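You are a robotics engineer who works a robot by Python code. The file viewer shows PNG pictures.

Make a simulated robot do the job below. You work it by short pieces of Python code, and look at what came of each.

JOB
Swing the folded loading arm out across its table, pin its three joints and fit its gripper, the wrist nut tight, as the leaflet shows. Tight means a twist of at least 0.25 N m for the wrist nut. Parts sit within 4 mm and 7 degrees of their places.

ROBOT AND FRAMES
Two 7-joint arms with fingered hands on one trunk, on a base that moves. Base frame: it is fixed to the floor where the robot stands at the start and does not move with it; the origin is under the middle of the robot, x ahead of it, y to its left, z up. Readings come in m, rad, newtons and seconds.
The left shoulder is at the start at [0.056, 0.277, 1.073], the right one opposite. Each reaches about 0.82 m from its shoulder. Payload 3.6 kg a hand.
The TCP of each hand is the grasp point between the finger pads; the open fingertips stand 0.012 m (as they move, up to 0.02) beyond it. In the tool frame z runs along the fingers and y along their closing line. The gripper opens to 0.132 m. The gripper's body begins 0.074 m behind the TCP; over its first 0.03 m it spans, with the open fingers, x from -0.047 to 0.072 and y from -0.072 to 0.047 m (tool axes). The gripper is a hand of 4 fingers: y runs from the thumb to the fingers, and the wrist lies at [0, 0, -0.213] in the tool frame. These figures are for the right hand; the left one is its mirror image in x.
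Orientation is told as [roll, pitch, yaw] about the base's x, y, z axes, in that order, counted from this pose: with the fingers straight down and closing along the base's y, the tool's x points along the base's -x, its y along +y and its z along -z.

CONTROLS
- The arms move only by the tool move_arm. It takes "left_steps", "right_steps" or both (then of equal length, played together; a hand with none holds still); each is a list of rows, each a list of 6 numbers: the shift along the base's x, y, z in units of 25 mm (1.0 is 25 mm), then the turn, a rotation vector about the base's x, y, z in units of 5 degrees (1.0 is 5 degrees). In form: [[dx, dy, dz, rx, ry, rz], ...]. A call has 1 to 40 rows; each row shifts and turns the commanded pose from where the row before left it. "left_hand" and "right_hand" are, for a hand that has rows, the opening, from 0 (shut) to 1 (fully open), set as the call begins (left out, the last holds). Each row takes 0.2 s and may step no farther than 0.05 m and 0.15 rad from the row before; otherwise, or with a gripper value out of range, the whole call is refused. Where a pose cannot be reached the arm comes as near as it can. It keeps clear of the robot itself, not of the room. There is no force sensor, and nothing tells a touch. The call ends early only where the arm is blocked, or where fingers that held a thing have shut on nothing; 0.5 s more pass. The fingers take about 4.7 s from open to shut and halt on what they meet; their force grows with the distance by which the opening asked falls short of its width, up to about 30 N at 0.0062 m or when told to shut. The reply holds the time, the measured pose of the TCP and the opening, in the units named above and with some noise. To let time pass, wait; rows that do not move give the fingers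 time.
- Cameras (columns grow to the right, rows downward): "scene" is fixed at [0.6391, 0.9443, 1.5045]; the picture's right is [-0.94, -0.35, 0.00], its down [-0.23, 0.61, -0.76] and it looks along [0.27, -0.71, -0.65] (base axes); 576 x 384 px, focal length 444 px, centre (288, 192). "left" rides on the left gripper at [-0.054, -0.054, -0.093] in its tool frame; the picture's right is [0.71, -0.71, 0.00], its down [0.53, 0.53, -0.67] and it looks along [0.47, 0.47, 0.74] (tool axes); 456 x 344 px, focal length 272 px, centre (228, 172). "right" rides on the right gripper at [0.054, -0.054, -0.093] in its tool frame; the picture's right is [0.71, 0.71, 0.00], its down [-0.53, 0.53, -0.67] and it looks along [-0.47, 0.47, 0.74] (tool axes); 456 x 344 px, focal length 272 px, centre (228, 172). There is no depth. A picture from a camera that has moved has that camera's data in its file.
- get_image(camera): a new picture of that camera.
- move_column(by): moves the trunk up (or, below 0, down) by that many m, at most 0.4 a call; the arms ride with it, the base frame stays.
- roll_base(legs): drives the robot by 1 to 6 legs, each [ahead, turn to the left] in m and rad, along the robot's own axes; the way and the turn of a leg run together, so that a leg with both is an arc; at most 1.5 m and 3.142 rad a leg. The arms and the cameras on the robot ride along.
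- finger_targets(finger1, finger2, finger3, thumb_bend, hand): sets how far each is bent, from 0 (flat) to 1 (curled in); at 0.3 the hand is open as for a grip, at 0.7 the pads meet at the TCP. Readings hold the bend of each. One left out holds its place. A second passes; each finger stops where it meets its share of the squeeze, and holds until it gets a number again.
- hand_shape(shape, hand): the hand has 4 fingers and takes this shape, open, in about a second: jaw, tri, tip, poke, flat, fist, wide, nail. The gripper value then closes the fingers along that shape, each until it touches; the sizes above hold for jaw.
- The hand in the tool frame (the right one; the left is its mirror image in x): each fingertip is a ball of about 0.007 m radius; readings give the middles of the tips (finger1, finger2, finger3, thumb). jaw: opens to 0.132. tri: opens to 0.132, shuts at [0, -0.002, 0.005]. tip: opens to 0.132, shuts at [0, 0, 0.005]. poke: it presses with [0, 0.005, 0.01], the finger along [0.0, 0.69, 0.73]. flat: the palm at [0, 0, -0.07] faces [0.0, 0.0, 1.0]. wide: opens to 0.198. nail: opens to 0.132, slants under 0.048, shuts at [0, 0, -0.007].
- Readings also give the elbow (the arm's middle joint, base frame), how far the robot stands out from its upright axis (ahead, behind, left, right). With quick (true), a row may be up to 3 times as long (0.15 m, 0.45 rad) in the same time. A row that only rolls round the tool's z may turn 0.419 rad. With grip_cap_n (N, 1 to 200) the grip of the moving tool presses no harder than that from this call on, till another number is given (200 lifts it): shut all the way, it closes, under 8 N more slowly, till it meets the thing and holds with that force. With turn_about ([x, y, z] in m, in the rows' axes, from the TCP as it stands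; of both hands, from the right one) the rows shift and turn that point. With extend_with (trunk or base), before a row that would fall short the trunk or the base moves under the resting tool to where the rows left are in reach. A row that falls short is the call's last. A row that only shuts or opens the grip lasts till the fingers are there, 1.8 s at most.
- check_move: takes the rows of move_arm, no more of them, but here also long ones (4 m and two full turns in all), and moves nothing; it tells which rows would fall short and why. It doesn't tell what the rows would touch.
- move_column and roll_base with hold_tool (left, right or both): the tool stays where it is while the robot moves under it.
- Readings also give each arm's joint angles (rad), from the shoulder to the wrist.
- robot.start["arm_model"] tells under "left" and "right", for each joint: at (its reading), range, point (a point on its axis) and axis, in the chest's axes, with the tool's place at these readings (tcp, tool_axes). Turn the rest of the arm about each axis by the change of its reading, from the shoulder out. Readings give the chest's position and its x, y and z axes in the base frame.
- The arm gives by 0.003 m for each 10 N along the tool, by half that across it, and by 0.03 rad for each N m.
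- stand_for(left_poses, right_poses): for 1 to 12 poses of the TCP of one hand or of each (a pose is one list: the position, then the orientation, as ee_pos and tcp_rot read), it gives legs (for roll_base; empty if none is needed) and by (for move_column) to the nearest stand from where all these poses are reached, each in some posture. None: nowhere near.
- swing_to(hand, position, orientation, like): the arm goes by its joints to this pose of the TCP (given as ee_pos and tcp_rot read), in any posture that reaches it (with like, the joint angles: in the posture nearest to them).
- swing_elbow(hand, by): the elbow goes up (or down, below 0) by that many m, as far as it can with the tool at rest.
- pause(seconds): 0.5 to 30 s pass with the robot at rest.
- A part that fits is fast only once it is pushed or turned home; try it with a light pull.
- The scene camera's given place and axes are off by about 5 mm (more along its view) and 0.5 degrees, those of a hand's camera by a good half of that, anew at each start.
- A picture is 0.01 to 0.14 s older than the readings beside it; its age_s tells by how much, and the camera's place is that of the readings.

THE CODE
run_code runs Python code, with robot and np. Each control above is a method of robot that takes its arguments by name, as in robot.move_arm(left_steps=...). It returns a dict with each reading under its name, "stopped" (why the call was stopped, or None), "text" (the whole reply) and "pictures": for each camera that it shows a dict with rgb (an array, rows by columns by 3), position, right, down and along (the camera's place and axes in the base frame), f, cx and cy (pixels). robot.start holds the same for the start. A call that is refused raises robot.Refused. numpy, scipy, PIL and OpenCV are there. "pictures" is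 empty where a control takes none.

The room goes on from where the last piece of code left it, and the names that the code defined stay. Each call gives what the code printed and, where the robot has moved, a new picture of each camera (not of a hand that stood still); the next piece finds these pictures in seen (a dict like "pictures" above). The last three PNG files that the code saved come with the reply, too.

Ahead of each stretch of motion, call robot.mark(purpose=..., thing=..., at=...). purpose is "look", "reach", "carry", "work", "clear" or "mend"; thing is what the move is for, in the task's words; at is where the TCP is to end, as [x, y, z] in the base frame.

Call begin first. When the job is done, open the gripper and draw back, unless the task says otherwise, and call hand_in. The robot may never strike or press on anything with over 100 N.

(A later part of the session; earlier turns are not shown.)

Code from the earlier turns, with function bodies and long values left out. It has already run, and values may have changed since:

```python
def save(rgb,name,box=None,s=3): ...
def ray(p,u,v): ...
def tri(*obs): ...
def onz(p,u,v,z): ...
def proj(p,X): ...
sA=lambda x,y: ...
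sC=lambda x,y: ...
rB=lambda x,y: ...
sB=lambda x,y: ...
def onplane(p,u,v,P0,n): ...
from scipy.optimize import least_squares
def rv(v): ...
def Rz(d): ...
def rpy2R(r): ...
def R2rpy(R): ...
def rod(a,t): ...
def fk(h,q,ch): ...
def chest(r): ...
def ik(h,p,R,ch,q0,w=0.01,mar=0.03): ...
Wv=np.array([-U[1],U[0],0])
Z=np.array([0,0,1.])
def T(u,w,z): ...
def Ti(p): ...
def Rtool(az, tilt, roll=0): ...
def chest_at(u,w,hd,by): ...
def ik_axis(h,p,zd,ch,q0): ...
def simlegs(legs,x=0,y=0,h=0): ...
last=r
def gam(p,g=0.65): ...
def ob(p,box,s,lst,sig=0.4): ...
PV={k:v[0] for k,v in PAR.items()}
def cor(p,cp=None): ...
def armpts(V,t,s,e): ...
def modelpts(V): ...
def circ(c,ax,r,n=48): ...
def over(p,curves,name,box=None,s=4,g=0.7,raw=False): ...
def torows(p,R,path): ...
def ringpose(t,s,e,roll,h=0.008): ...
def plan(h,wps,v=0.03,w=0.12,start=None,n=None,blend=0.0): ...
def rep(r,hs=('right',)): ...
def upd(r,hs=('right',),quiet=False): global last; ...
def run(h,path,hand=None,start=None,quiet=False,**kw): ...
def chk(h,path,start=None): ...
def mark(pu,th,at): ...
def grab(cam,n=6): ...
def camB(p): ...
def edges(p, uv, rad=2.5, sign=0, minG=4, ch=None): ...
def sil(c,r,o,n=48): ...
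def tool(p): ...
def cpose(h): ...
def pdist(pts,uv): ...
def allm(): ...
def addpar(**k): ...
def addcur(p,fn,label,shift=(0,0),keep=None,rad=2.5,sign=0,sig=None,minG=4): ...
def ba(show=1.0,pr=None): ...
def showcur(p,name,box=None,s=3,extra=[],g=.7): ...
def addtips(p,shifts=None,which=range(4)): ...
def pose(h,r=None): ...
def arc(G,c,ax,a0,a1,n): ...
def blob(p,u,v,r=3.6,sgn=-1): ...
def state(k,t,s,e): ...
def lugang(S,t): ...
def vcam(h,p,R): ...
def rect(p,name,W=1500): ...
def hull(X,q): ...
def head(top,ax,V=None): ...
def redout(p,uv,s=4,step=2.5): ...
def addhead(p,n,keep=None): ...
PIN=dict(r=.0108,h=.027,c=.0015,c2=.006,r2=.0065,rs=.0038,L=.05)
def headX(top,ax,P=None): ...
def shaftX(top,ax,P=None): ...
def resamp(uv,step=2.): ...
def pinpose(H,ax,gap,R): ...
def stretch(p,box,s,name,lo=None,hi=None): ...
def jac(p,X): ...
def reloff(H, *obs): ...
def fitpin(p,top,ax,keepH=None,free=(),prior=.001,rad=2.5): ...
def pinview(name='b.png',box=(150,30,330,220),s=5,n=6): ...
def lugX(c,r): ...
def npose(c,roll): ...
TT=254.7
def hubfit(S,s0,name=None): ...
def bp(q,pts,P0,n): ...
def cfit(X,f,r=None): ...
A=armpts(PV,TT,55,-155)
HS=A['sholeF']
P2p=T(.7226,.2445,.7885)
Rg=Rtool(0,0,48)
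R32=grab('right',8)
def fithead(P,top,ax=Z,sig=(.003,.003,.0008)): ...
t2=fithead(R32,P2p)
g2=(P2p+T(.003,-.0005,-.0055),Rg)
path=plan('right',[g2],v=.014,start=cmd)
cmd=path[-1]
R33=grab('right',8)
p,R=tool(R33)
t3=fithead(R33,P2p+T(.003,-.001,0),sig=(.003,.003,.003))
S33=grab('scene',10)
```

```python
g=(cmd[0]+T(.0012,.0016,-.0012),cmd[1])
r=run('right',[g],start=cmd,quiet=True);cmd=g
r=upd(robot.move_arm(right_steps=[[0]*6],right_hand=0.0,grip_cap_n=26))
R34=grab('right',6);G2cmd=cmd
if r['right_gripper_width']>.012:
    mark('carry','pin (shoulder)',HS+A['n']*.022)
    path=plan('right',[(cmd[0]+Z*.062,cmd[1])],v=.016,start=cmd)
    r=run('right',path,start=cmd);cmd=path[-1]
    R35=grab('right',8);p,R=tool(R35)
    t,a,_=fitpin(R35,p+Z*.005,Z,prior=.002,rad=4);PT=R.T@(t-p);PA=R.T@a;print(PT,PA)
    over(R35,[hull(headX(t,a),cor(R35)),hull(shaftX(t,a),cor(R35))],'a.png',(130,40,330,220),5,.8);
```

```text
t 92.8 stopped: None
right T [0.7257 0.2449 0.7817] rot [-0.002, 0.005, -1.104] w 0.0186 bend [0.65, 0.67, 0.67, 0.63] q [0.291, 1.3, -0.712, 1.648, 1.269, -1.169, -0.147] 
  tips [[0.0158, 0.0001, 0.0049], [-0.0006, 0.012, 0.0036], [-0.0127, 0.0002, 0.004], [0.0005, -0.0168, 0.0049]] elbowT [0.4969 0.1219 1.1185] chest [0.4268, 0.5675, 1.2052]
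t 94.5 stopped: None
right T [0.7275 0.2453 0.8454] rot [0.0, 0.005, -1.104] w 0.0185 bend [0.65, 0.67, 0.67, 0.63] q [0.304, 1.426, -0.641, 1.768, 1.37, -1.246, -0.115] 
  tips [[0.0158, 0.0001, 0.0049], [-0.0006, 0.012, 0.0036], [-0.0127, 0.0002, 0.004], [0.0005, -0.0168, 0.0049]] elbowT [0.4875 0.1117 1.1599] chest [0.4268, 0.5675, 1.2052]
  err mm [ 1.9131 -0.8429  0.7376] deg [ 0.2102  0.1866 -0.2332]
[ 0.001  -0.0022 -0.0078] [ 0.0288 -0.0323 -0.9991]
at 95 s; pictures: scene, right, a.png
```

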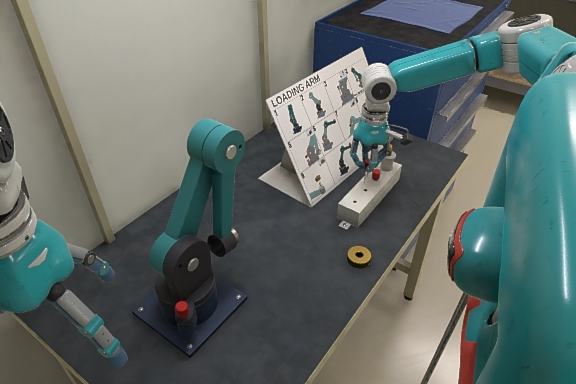

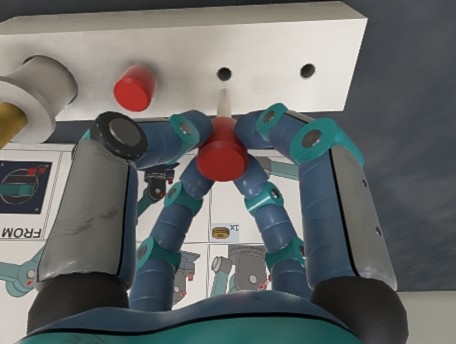

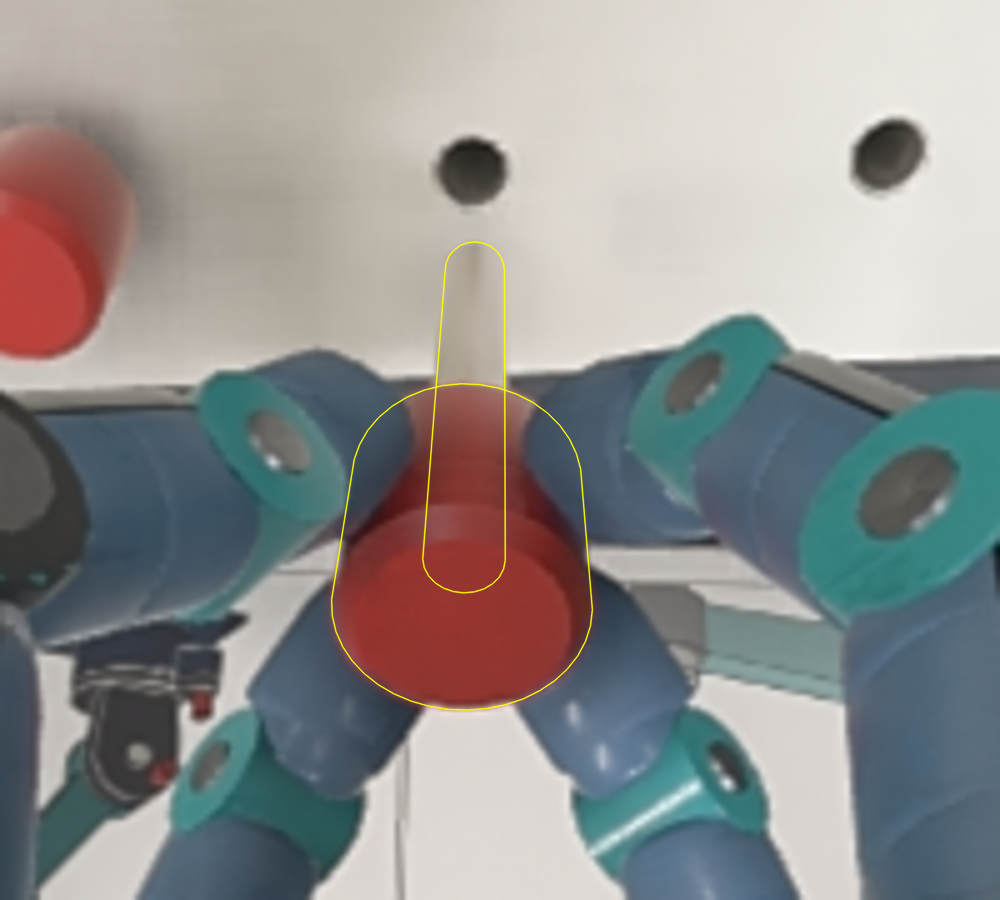

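```python
Ri=Rtool(-.3,90,100);n=A['n'];PL=PIN['h']+PIN['L']
PT0,PA0=PT.copy(),PA.copy()
tg=(HS+n*(.018+PL-.006),Ri)
path=plan('right',[(T(.715,.33,.875),Rtool(0,12,55)),(T(.72,.70,.89),Rtool(0,84,97)),tg],v=.035,w=.125,start=cmd,blend=1.2)
print(len(path),chk('right',path+[(HS+n*.018,Ri)],cmd).split('\n')[0]);print(Ti(np.array([a+B[:,2]*.068 for a,B in path[-9:]])))
r=run('right',path,start=cmd);cmd=path[-1]
R36=grab('right',10);S36=grab('scene',25);p,R=tool(R36);t,a=p+R@PT,R@PA
over(R36,[hull(headX(t,a),cor(R36)),hull(shaftX(t,a),cor(R36)),circ(HS,n,.0045),circ(A['scapF'],n,.013)],'a.png',(130,10,330,210),5,.5);
over(S36,[hull(shaftX(t,a),cor(S36))],'b.png',(165,245,255,320),12,.5);save(gam(S36,.5),'c.png',(165,245,255,320),12)
```

```text
19 every row is in reach
[[0.7734 0.5587 0.8454]
 [0.7777 0.5884 0.8526]
 [0.7813 0.6177 0.8602]
 [0.7842 0.6465 0.8679]
 [0.7869 0.675  0.8756]
 [0.7926 0.704  0.8817]
 [0.8019 0.7336 0.8861]
 [0.8108 0.755  0.8882]
 [0.8145 0.7638 0.889 ]]
t 98.8 stopped: None
right T [0.7461 0.7642 0.89  ] rot [1.568, 0.179, -1.835] w 0.0195 bend [0.65, 0.67, 0.67, 0.63] q [0.515, -0.065, -1.131, 1.26, -1.157, -1.456, 1.817] 
  tips [[0.0158, 0.0001, 0.0049], [-0.0006, 0.012, 0.0036], [-0.0127, 0.0002, 0.004], [-0.0005, -0.0158, 0.0044]] elbowT [0.4874 0.4835 0.936 ] chest [0.4268, 0.5675, 1.2051]
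  err mm [-1.2504 -1.6473  0.0929] deg [0.218  0.2146 0.0733]
at 99 s; pictures: scene, right, a.png, b.png, c.png
```

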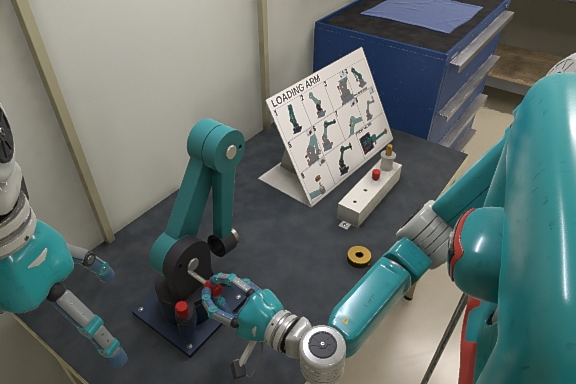

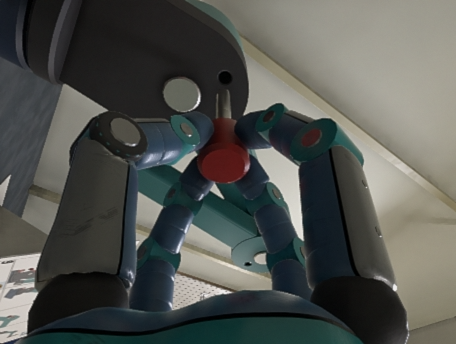

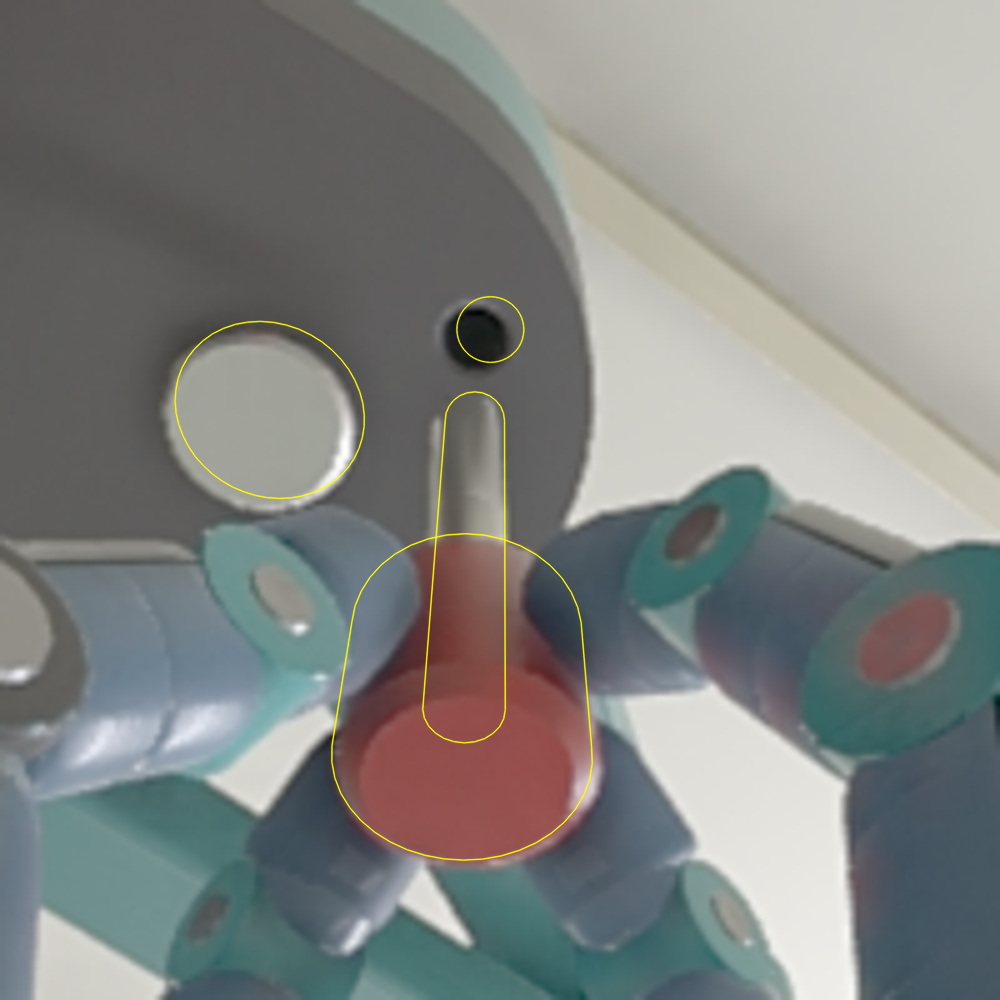

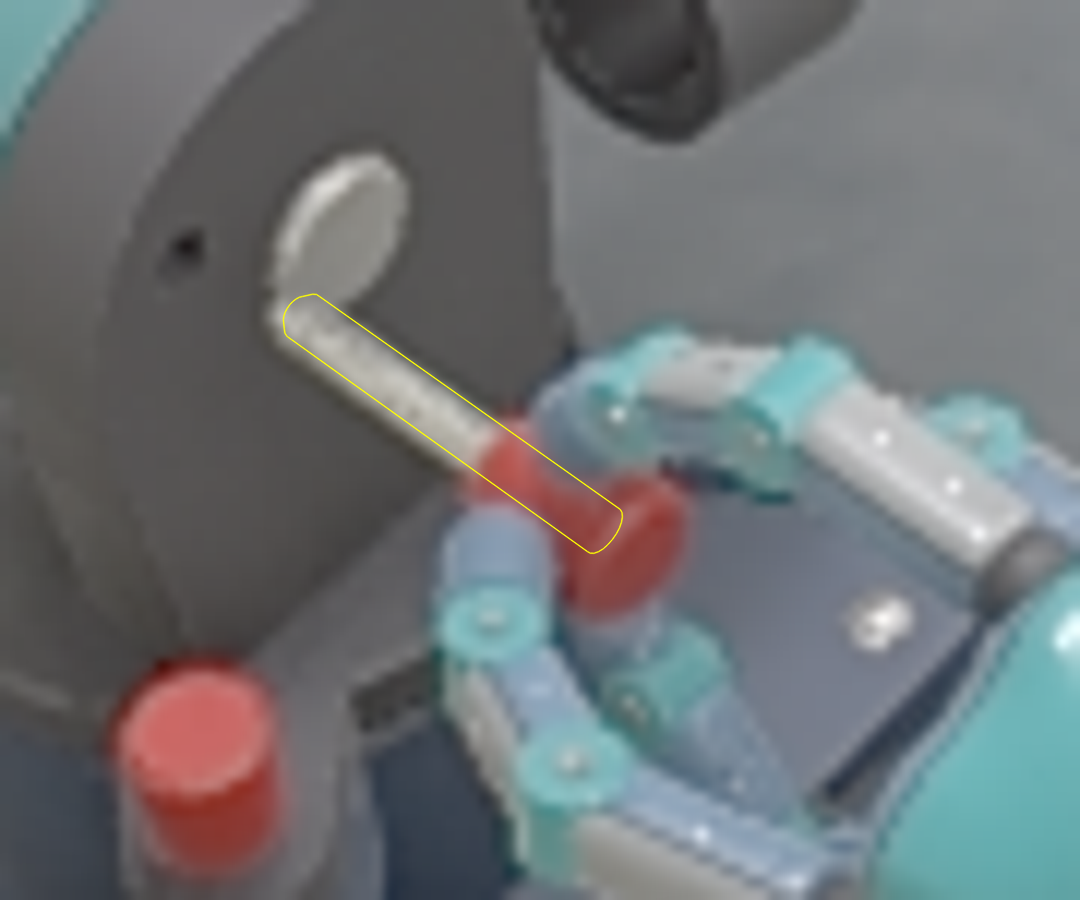

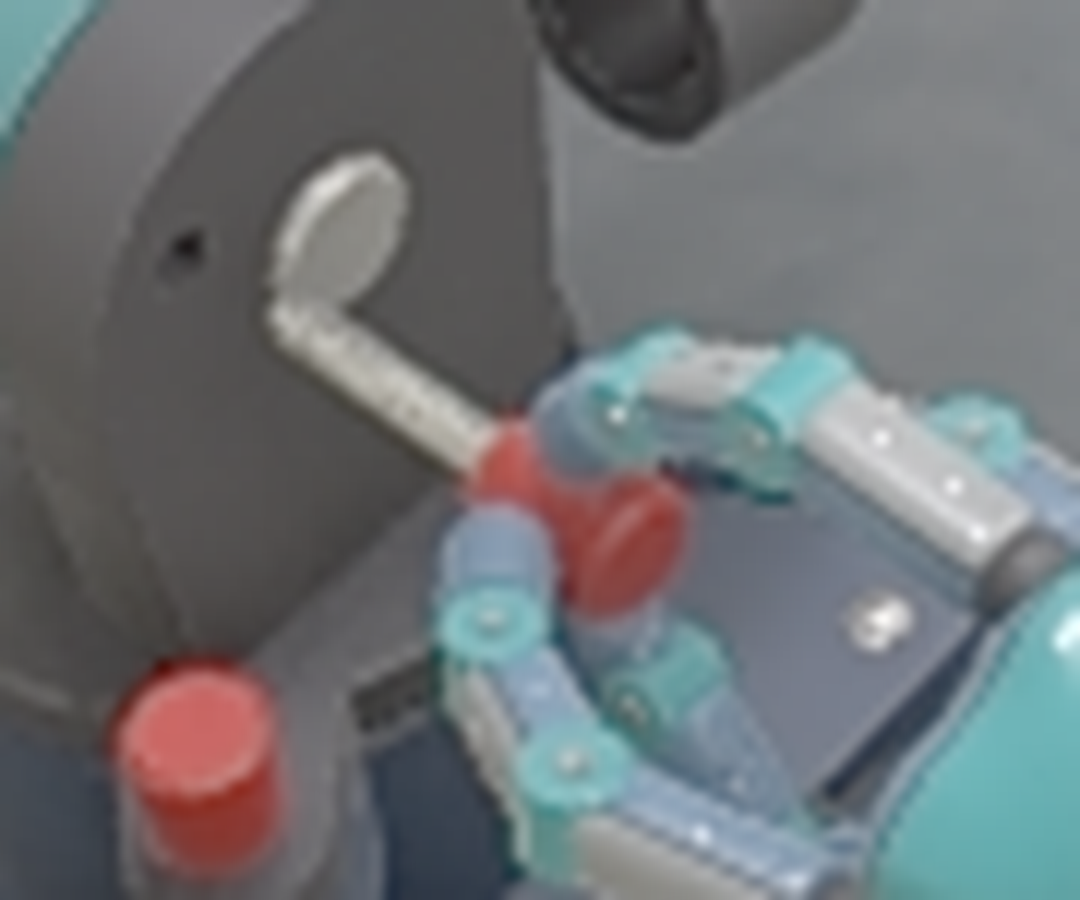

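```python
def joint(Ph,Ps,H,n,t0,a0,hh,hs,tiph,toph,tips_,tops,names=('a.png','b.png'),sbox=None):
    qh,qs=cor(Ph),cor(Ps);e1=np.cross(a0,Z);e1/=np.linalg.norm(e1);e2=np.cross(a0,e1);so=np.array(hs)-proj(qs,H)
    def un(x):
        a=a0+e1*x[3]+e2*x[4];q=dict(qh);q['position']=qh['position']+x[5:8];return t0+x[:3],a/np.linalg.norm(a),q
    x=np.zeros(8);sp=sh=None
    for it in range(3):
        def f(x):
            t,a,q=un(x);r=[(proj(q,H)-hh)/.3,(proj(q,t-a*PL)-tiph)/[.3,.8],(proj(q,t)-toph)/.4,(proj(qs,t-a*PL)+so-tips_)/.5,x[5:8]/.003]
            if tops is not None: r.append((proj(qs,t)+so-tops)/.4)
            if sp is not None: r.append(pdist(sp,proj(qs,hull(shaftX(t,a),qs))+so)/.5)
            return np.concatenate(r)
        o=least_squares(f,x,x_scale='jac');x=o.x;t,a,q=un(x)
        c=proj(qs,np.array([t-a*l for l in np.linspace(.034,PL-.008,14)]))+so;d=c[-1]-c[0];d/=np.linalg.norm(d);w=PIN['rs']*qs['f']/((t-qs['position'])@qs['along'])
        sp=np.vstack([edges(Ps,c+s*w*np.array([d[1],-d[0]]),1.4).reshape(-1,2) for s in(-1,1)])
    print('res',o.fun[:13].round(1),'cam off',Ti(x[5:8])*1000,'scene off',so)
    print('tip-hole mm',Ti(t-a*PL-H)*1000,'axis err deg',np.degrees(Ti(np.cross(a,n))))
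    return t-x[5:8],a,H-x[5:8]
tt,aa,Hh=joint(R36,S36,HS,n,t,a,(225.4,77.2),(180.25,266.25),(130+464/5,10+413/5),(130+466.5/5,10+780/5),(165+291/12,245+318/12),(165+637/12,245+547/12))
p,R=tool(R36);print(R.T@(tt-p),R.T@aa,R.T@(tt-aa*.011-p))
stretch(R36,(200,60,250,125),14,'a.png')
```

```text
res [-0.1  0.4 -0.1 -1.2  0.2  0.  -1.1 -1.2  0.5  0.3  0.4  0.7  2.3] cam off [1.25   1.3552 1.2439] scene off [ 0.1693 -0.1464]
tip-hole mm [-19.4654  -1.4512  -0.538 ] axis err deg [-0.002  -0.3771  2.0022]
[ 0.001  -0.0016 -0.0074] [ 0.0362 -0.0037 -0.9993] [ 0.0006 -0.0016  0.0036]
at 99 s; pictures: a.png
```

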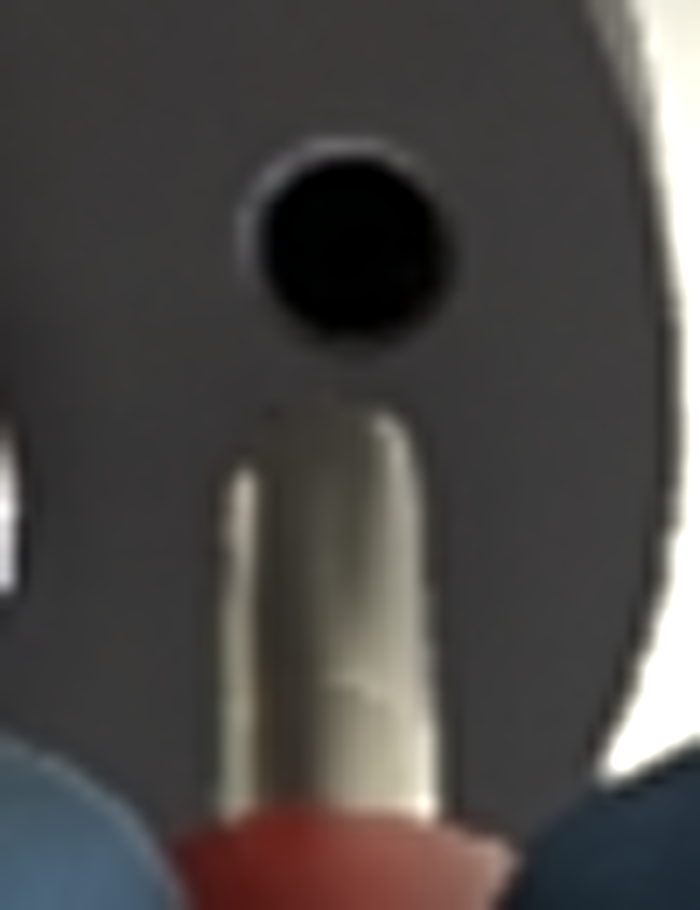

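```python
def aim(P,tt,aa,Hh,n,gap,k=1.):
    p,R=tool(P);dR=rv(np.cross(aa,n)*k);tip=tt-aa*PL
    return (cmd[0]+(Hh+n*gap+dR@(p-tip))-p,dR@cmd[1])
PT,PA=R.T@(tt-p),R.T@aa
tg=aim(R36,tt,aa,Hh,n,.004,.9)
path=plan('right',[tg],v=.006,start=cmd);r=run('right',path,start=cmd);cmd=path[-1]
R37=grab('right',12);S37=grab('scene',25)
stretch(R37,(200,60,250,125),14,'a.png',0,90);save(gam(S37,.5),'c.png',(165,245,255,320),12);save(gam(R37,.5),'b.png',(130,10,330,210),5)
```

```text
t 100.3 stopped: None
right T [0.7618 0.7642 0.8912] rot [1.578, 0.175, -1.807] w 0.0197 bend [0.65, 0.67, 0.67, 0.63] q [0.539, -0.042, -1.117, 1.244, -1.143, -1.405, 1.834] 
  tips [[0.0152, 0.0004, 0.0058], [0.0005, 0.0135, 0.0044], [-0.0127, 0.0002, 0.004], [-0.0005, -0.0158, 0.0044]] elbowT [0.4949 0.4785 0.9408] chest [0.4269, 0.5675, 1.2051]
  err mm [0.2264 0.1653 1.0121] deg [ 0.1148  0.1517 -0.0611]
at 100 s; pictures: scene, right, a.png, c.png, b.png
```

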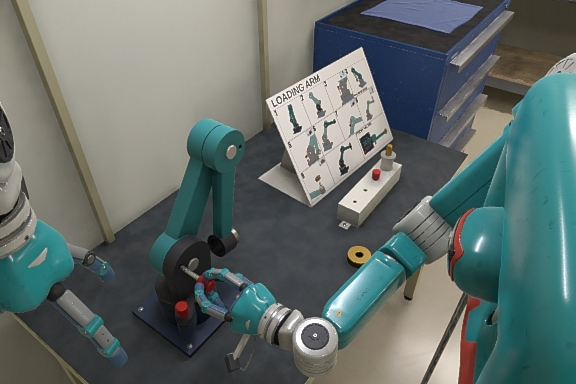

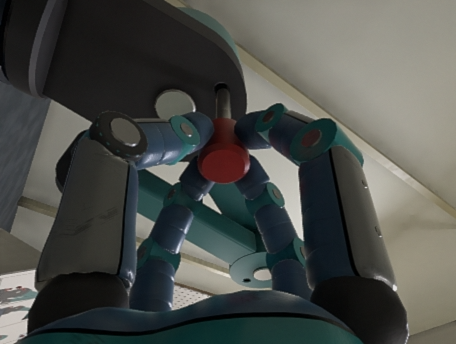

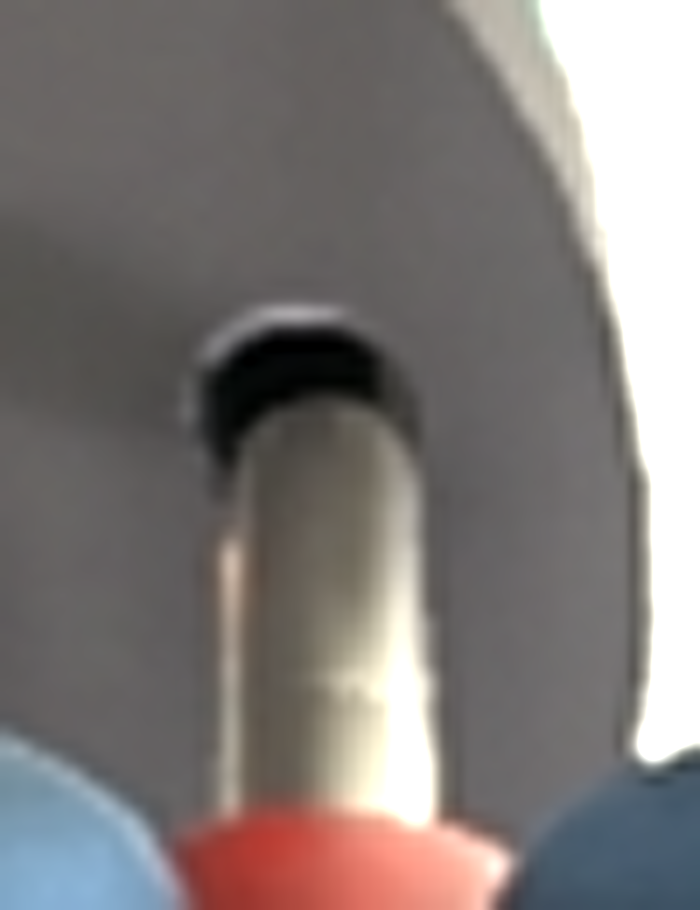

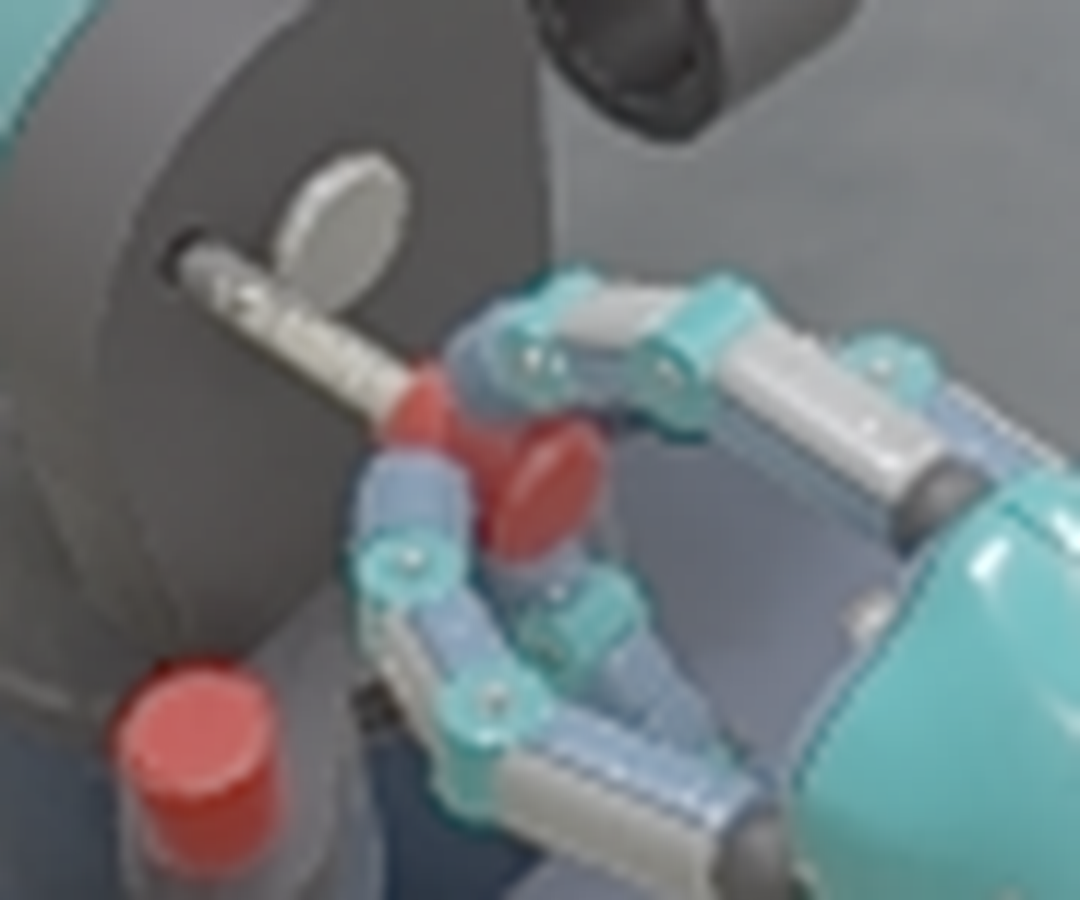

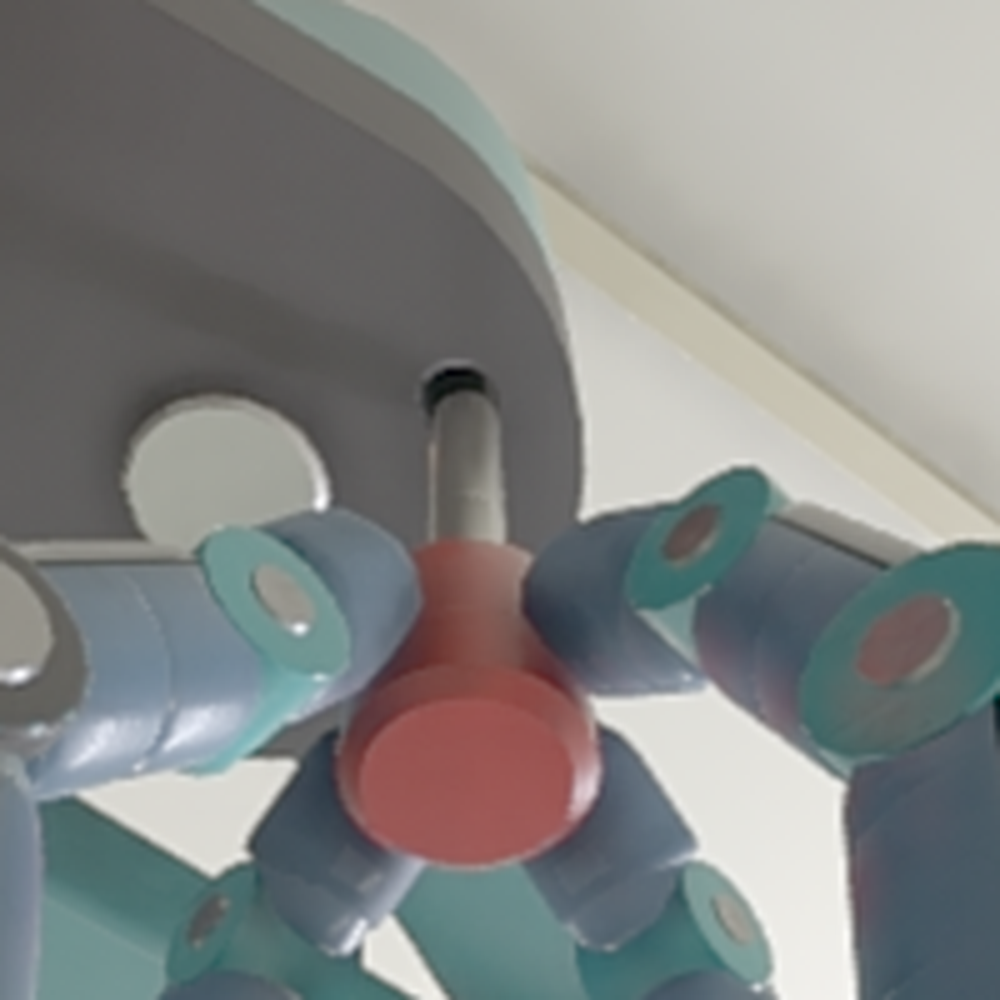

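```python
p,R=tool(R37)
tt,aa,Hh=joint(R37,S37,HS,n,p+R@PT,R@PA,(221.6,89.9),(222.9,93.2),(130+467/5,10+780/5),(165+198/12,245+262/12),(165+553/12,245+494/12))
tg=aim(R37,tt,aa,Hh,n,.002,0)
path=[tg]+[(tg[0]-n*z,tg[1]) for z in (.002,.005,.009,.014,.019,.023)]
mark('work','pin (shoulder)',tg[0]-n*.047)
r=run('right',path,start=cmd);cmd=path[-1];ent=tg
R38=pinview('b.png',(130,10,330,210))
```

```text
Traceback (most recent call last):
  File "code53", line 3, in <module>
    tt,aa,Hh=joint(R37,S37,HS,n,p+R@PT,R@PA,(221.6,89.9),(222.9,93.2),(130+467/5,10+780/5),(165+198/12,245+262/12),(165+553/12,245+494/12))
             ~~~~~^^^^^^^^^^^^^^^^^^^^^^^^^^^^^^^^^^^^^^^^^^^^^^^^^^^^^^^^^^^^^^^^^^^^^^^^^^^^^^^^^^^^^^^^^^^^^^^^^^^^^^^^^^^^^^^^^^^^^^^^^
TypeError: joint() missing 1 required positional argument: 'tops'
at 100 s; pictures: none, as the robot has not moved
```

```python
p,R=tool(R37)
tt,aa,Hh=joint(R37,S37,HS,n,p+R@PT,R@PA,(221.6,89.9),(180.25,266.25),(222.9,93.2),(130+467/5,10+780/5),(165+198/12,245+262/12),(165+553/12,245+494/12))
tg=aim(R37,tt,aa,Hh,n,.002,0);assert np.linalg.norm(tg[0]-cmd[0])<.004
path=[tg]+[(tg[0]-n*z,tg[1]) for z in (.002,.005,.009,.014,.019,.023)]
mark('work','pin (shoulder)',tg[0]-n*.047)
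r=run('right',path,start=cmd);cmd=path[-1];ent=tg
R38=pinview('b.png',(130,10,330,210))
```

```text
res [-0.2  0.6  0.1 -1.7  0.1  0.  -0.7  0.6 -0.1  0.3  0.1  0.6  1.3] cam off [-0.4255  0.8378  0.3982] scene off [ 0.1693 -0.1464]
tip-hole mm [-3.2384  0.7719  0.532 ] axis err deg [-0.0002 -0.043   0.1336]
t 102.2 stopped: None
right T [0.7855 0.7631 0.8894] rot [1.577, 0.175, -1.807] w 0.0195 bend [0.65, 0.67, 0.66, 0.63] q [0.574, -0.037, -1.084, 1.19, -1.124, -1.358, 1.859] 
  tips [[0.0152, 0.0004, 0.0058], [0.0005, 0.0127, 0.0044], [-0.0132, 0.0, 0.0048], [-0.0005, -0.0158, 0.0044]] elbowT [0.5077 0.4832 0.9481] chest [0.4269, 0.5677, 1.2051]
  err mm [ 0.2656 -0.9347  0.872 ] deg [ 0.0593  0.1091 -0.021 ]
at 102 s; pictures: scene, right, b.png
```

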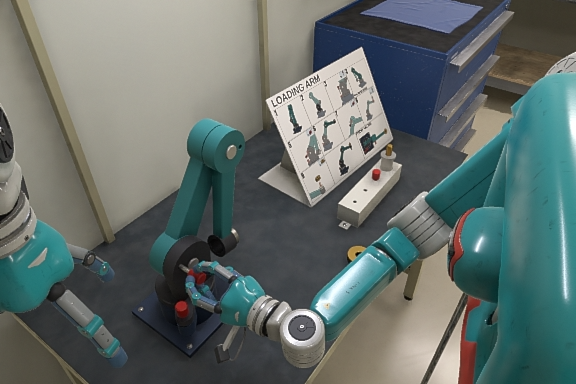

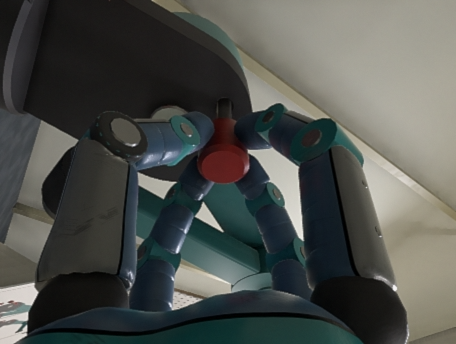

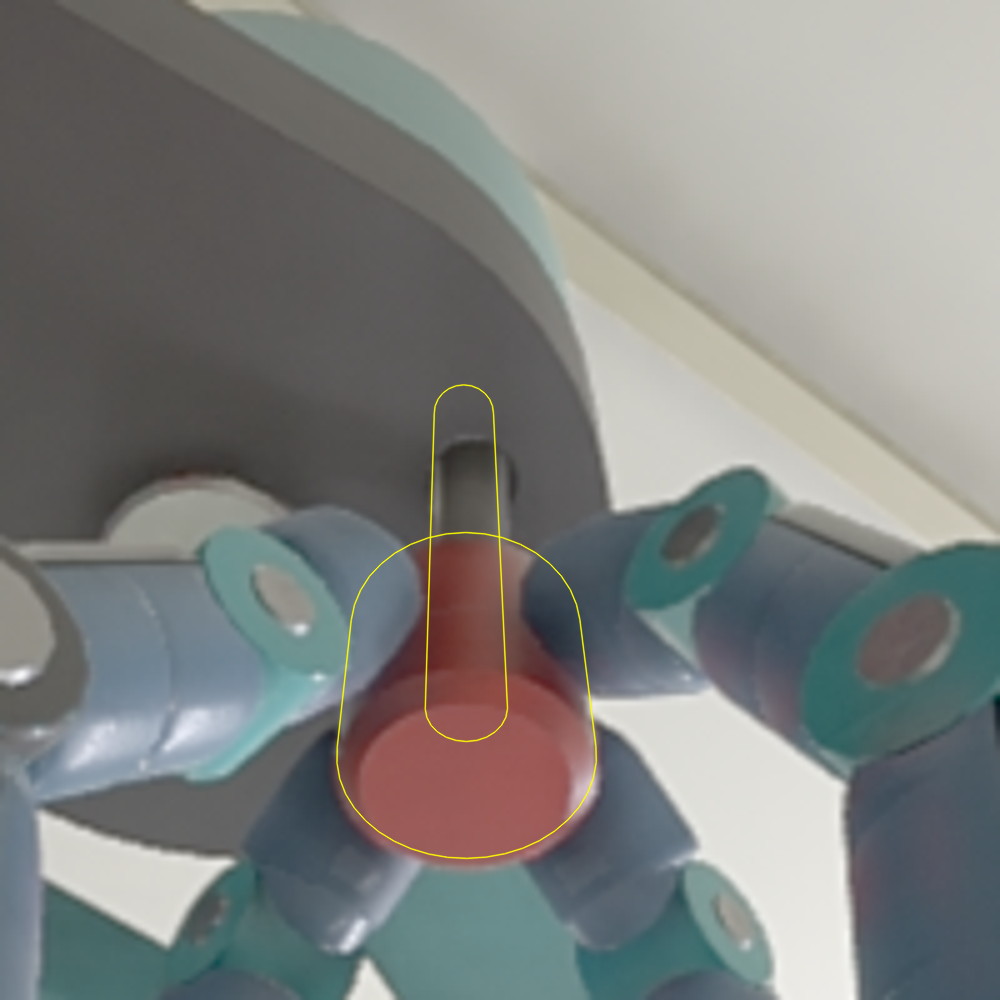

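```python
ent=(ent[0]+R38['right']*.0009,ent[1])
path=[(ent[0]-n*z,ent[1]) for z in (.025,.028,.031,.034,.038)]
r=run('right',path,start=cmd);cmd=path[-1]
R39=pinview('b.png',(130,10,330,210))
```

```text
t 103.7 stopped: None
right T [0.8002 0.7627 0.8893] rot [1.578, 0.175, -1.805] w 0.0195 bend [0.65, 0.67, 0.67, 0.63] q [0.6, -0.04, -1.066, 1.143, -1.117, -1.328, 1.883] 
  tips [[0.0152, 0.0004, 0.0058], [0.0005, 0.0127, 0.0044], [-0.0128, -0.0006, 0.0044], [-0.0001, -0.0158, 0.0047]] elbowT [0.5129 0.4827 0.9523] chest [0.4268, 0.5677, 1.2051]
  err mm [-0.7084 -1.7958 -1.3004] deg [ 0.1198  0.0305 -0.0259]
at 104 s; pictures: scene, right, b.png
```

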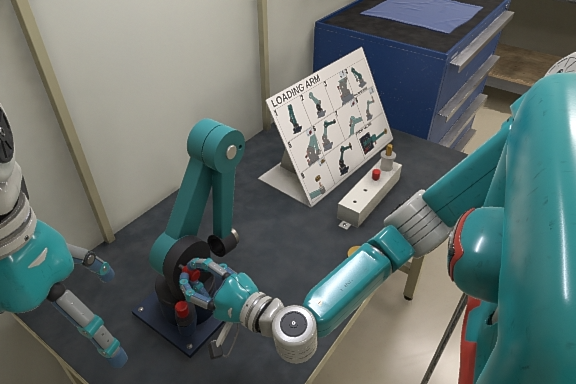

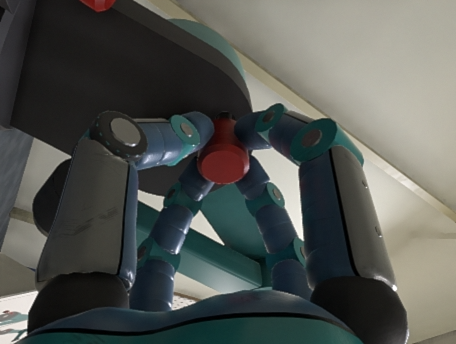

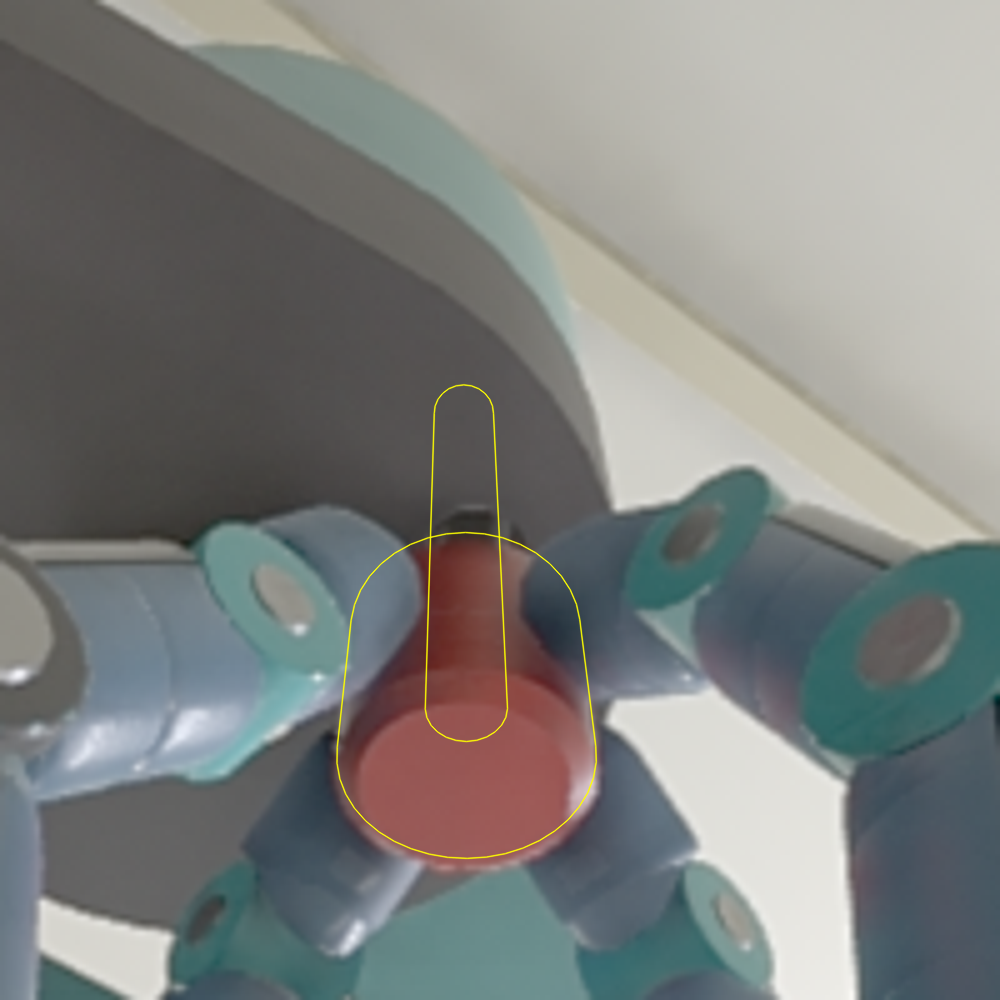

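```python
path=[(ent[0]-n*z,ent[1]) for z in (.042,.046,.049,.052,.054)]
r=run('right',path,start=cmd);cmd=path[-1]
R40=pinview('b.png',(130,10,330,210));S40=grab('scene',15)
over(S40,[hull(headX(HS+n*PIN['h'],n),cor(S40))],'a.png',(165,245,225,300),14,.5);
```

```text
t 105.2 stopped: None
right T [0.8119 0.7634 0.8897] rot [1.573, 0.176, -1.807] w 0.0205 bend [0.65, 0.67, 0.67, 0.63] q [0.623, -0.045, -1.047, 1.105, -1.105, -1.304, 1.895] 
  tips [[0.015, 0.0001, 0.0036], [-0.0004, 0.0121, 0.0045], [-0.0128, -0.0006, 0.0044], [-0.0001, -0.0158, 0.0047]] elbowT [0.519  0.4871 0.9582] chest [0.4256, 0.568, 1.2062]
  err mm [-5.3138 -0.8434  0.2575] deg [ 0.0914  0.1964 -0.0246]
at 105 s; pictures: scene, right, b.png, a.png
```

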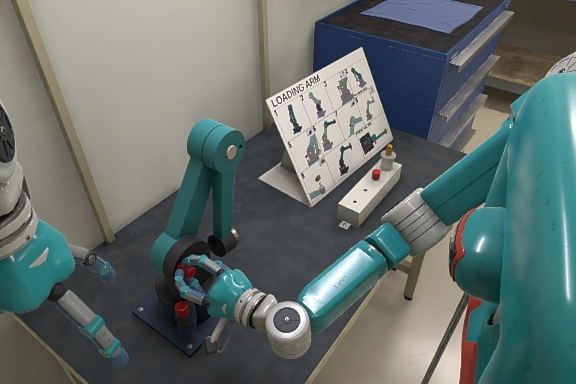

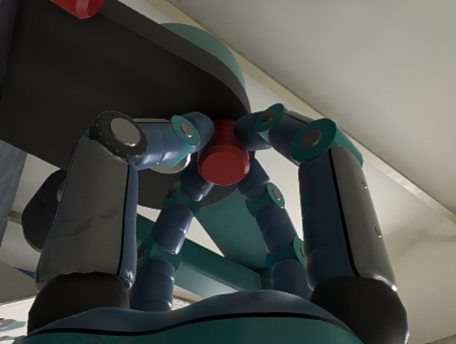

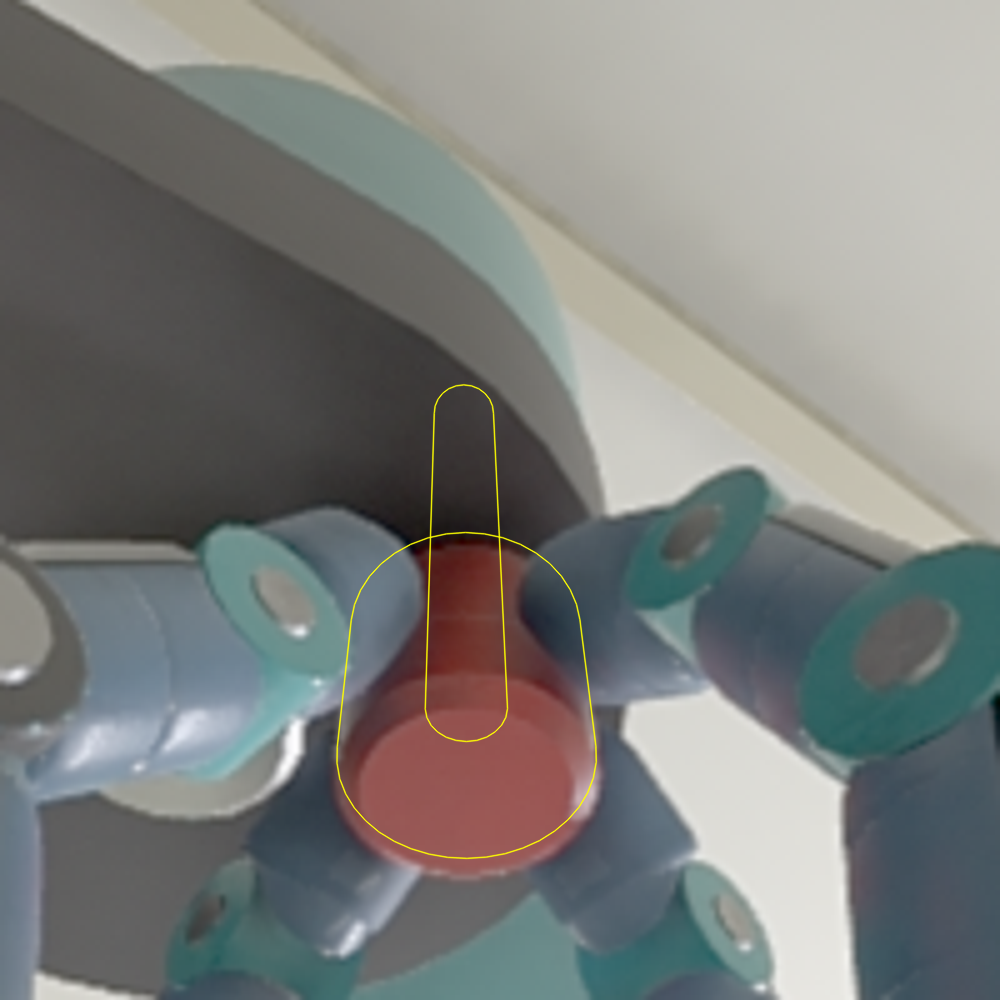

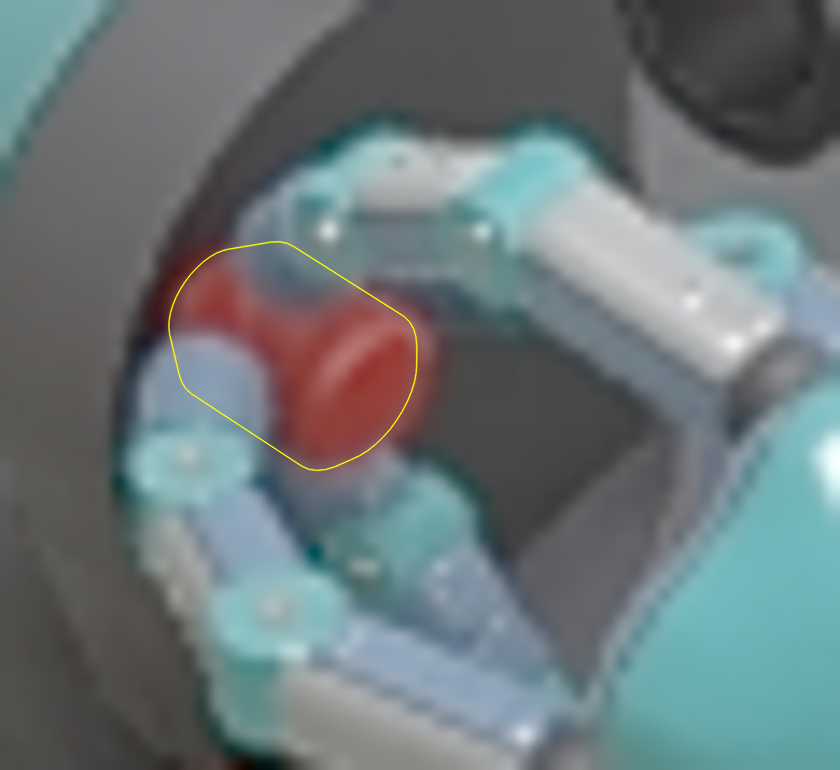

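```python
def barpose(e,roll0=145,l=.135,dn=.031):
    B=armpts(PV,TT,55,e);return (B['E']+B['fa']*l+n*dn,Rtool(-.3,90,roll0-(e+155)))
path=[(cmd[0]+n*z,cmd[1]) for z in (.002,.004,.004,.004)];c2=path[-1]
path+=plan('right',[(c2[0]+n*.04,c2[1])],v=.016,start=c2)
mark('clear','pin (shoulder)',path[-1][0])
r=run('right',path,hand=.34,start=cmd,quiet=True);cmd=path[-1]
R41=grab('right',8);over(R41,[],'b.png',(130,10,330,210),4,.5)
path=plan('right',[barpose(-155,dn=.09)],v=.03,start=cmd)
txt=chk('right',path+[barpose(e) for e in range(-155,-54,20)]+[barpose(-55,dn=.09)],cmd).split('\n')[0];print(txt)
if txt.startswith('every'):
    mark('reach','loading arm (forearm)',barpose(-155)[0])
    r=run('right',path,hand=.6,start=cmd);cmd=path[-1]
    R42=grab('right',8);S42=grab('scene',10)
    def barX(e):
        B=armpts(PV,TT,55,e);return [np.array([B['E']+B['fa']*l+n*.036+B['up']*.0165*b for l in(.04,.185)]) for b in(-1,1)]+[circ(B['ring'],B['up'],.0202)]
    over(R42,barX(-155)+[hull(headX(HS+n*PIN['h'],n),cor(R42))],'a.png',None,2.5,.6);over(S42,barX(-155)+[hull(headX(HS+n*PIN['h'],n),cor(S42))],'c.png',(140,110,300,330),5,.6)
```

```text
every row is in reach
t 109.7 stopped: None
right T [0.7781 0.6349 0.9189] rot [1.57, 0.965, -1.834] w 0.0787 bend [0.46, 0.46, 0.46, 0.46] q [0.318, 0.279, -0.955, 1.742, -1.138, -1.297, 2.435] 
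  tips [[0.0458, 0.0007, 0.0056], [0.0009, 0.0455, 0.0049], [-0.0458, -0.0003, 0.0046], [-0.0004, -0.0464, 0.0056]] elbowT [0.475  0.3575 0.9203] chest [0.4273, 0.5684, 1.2048]
  err mm [ 2.4783 -1.8206 -0.0283] deg [0.2026 0.0784 0.3022]
at 110 s; pictures: scene, right, b.png, a.png, c.png
```

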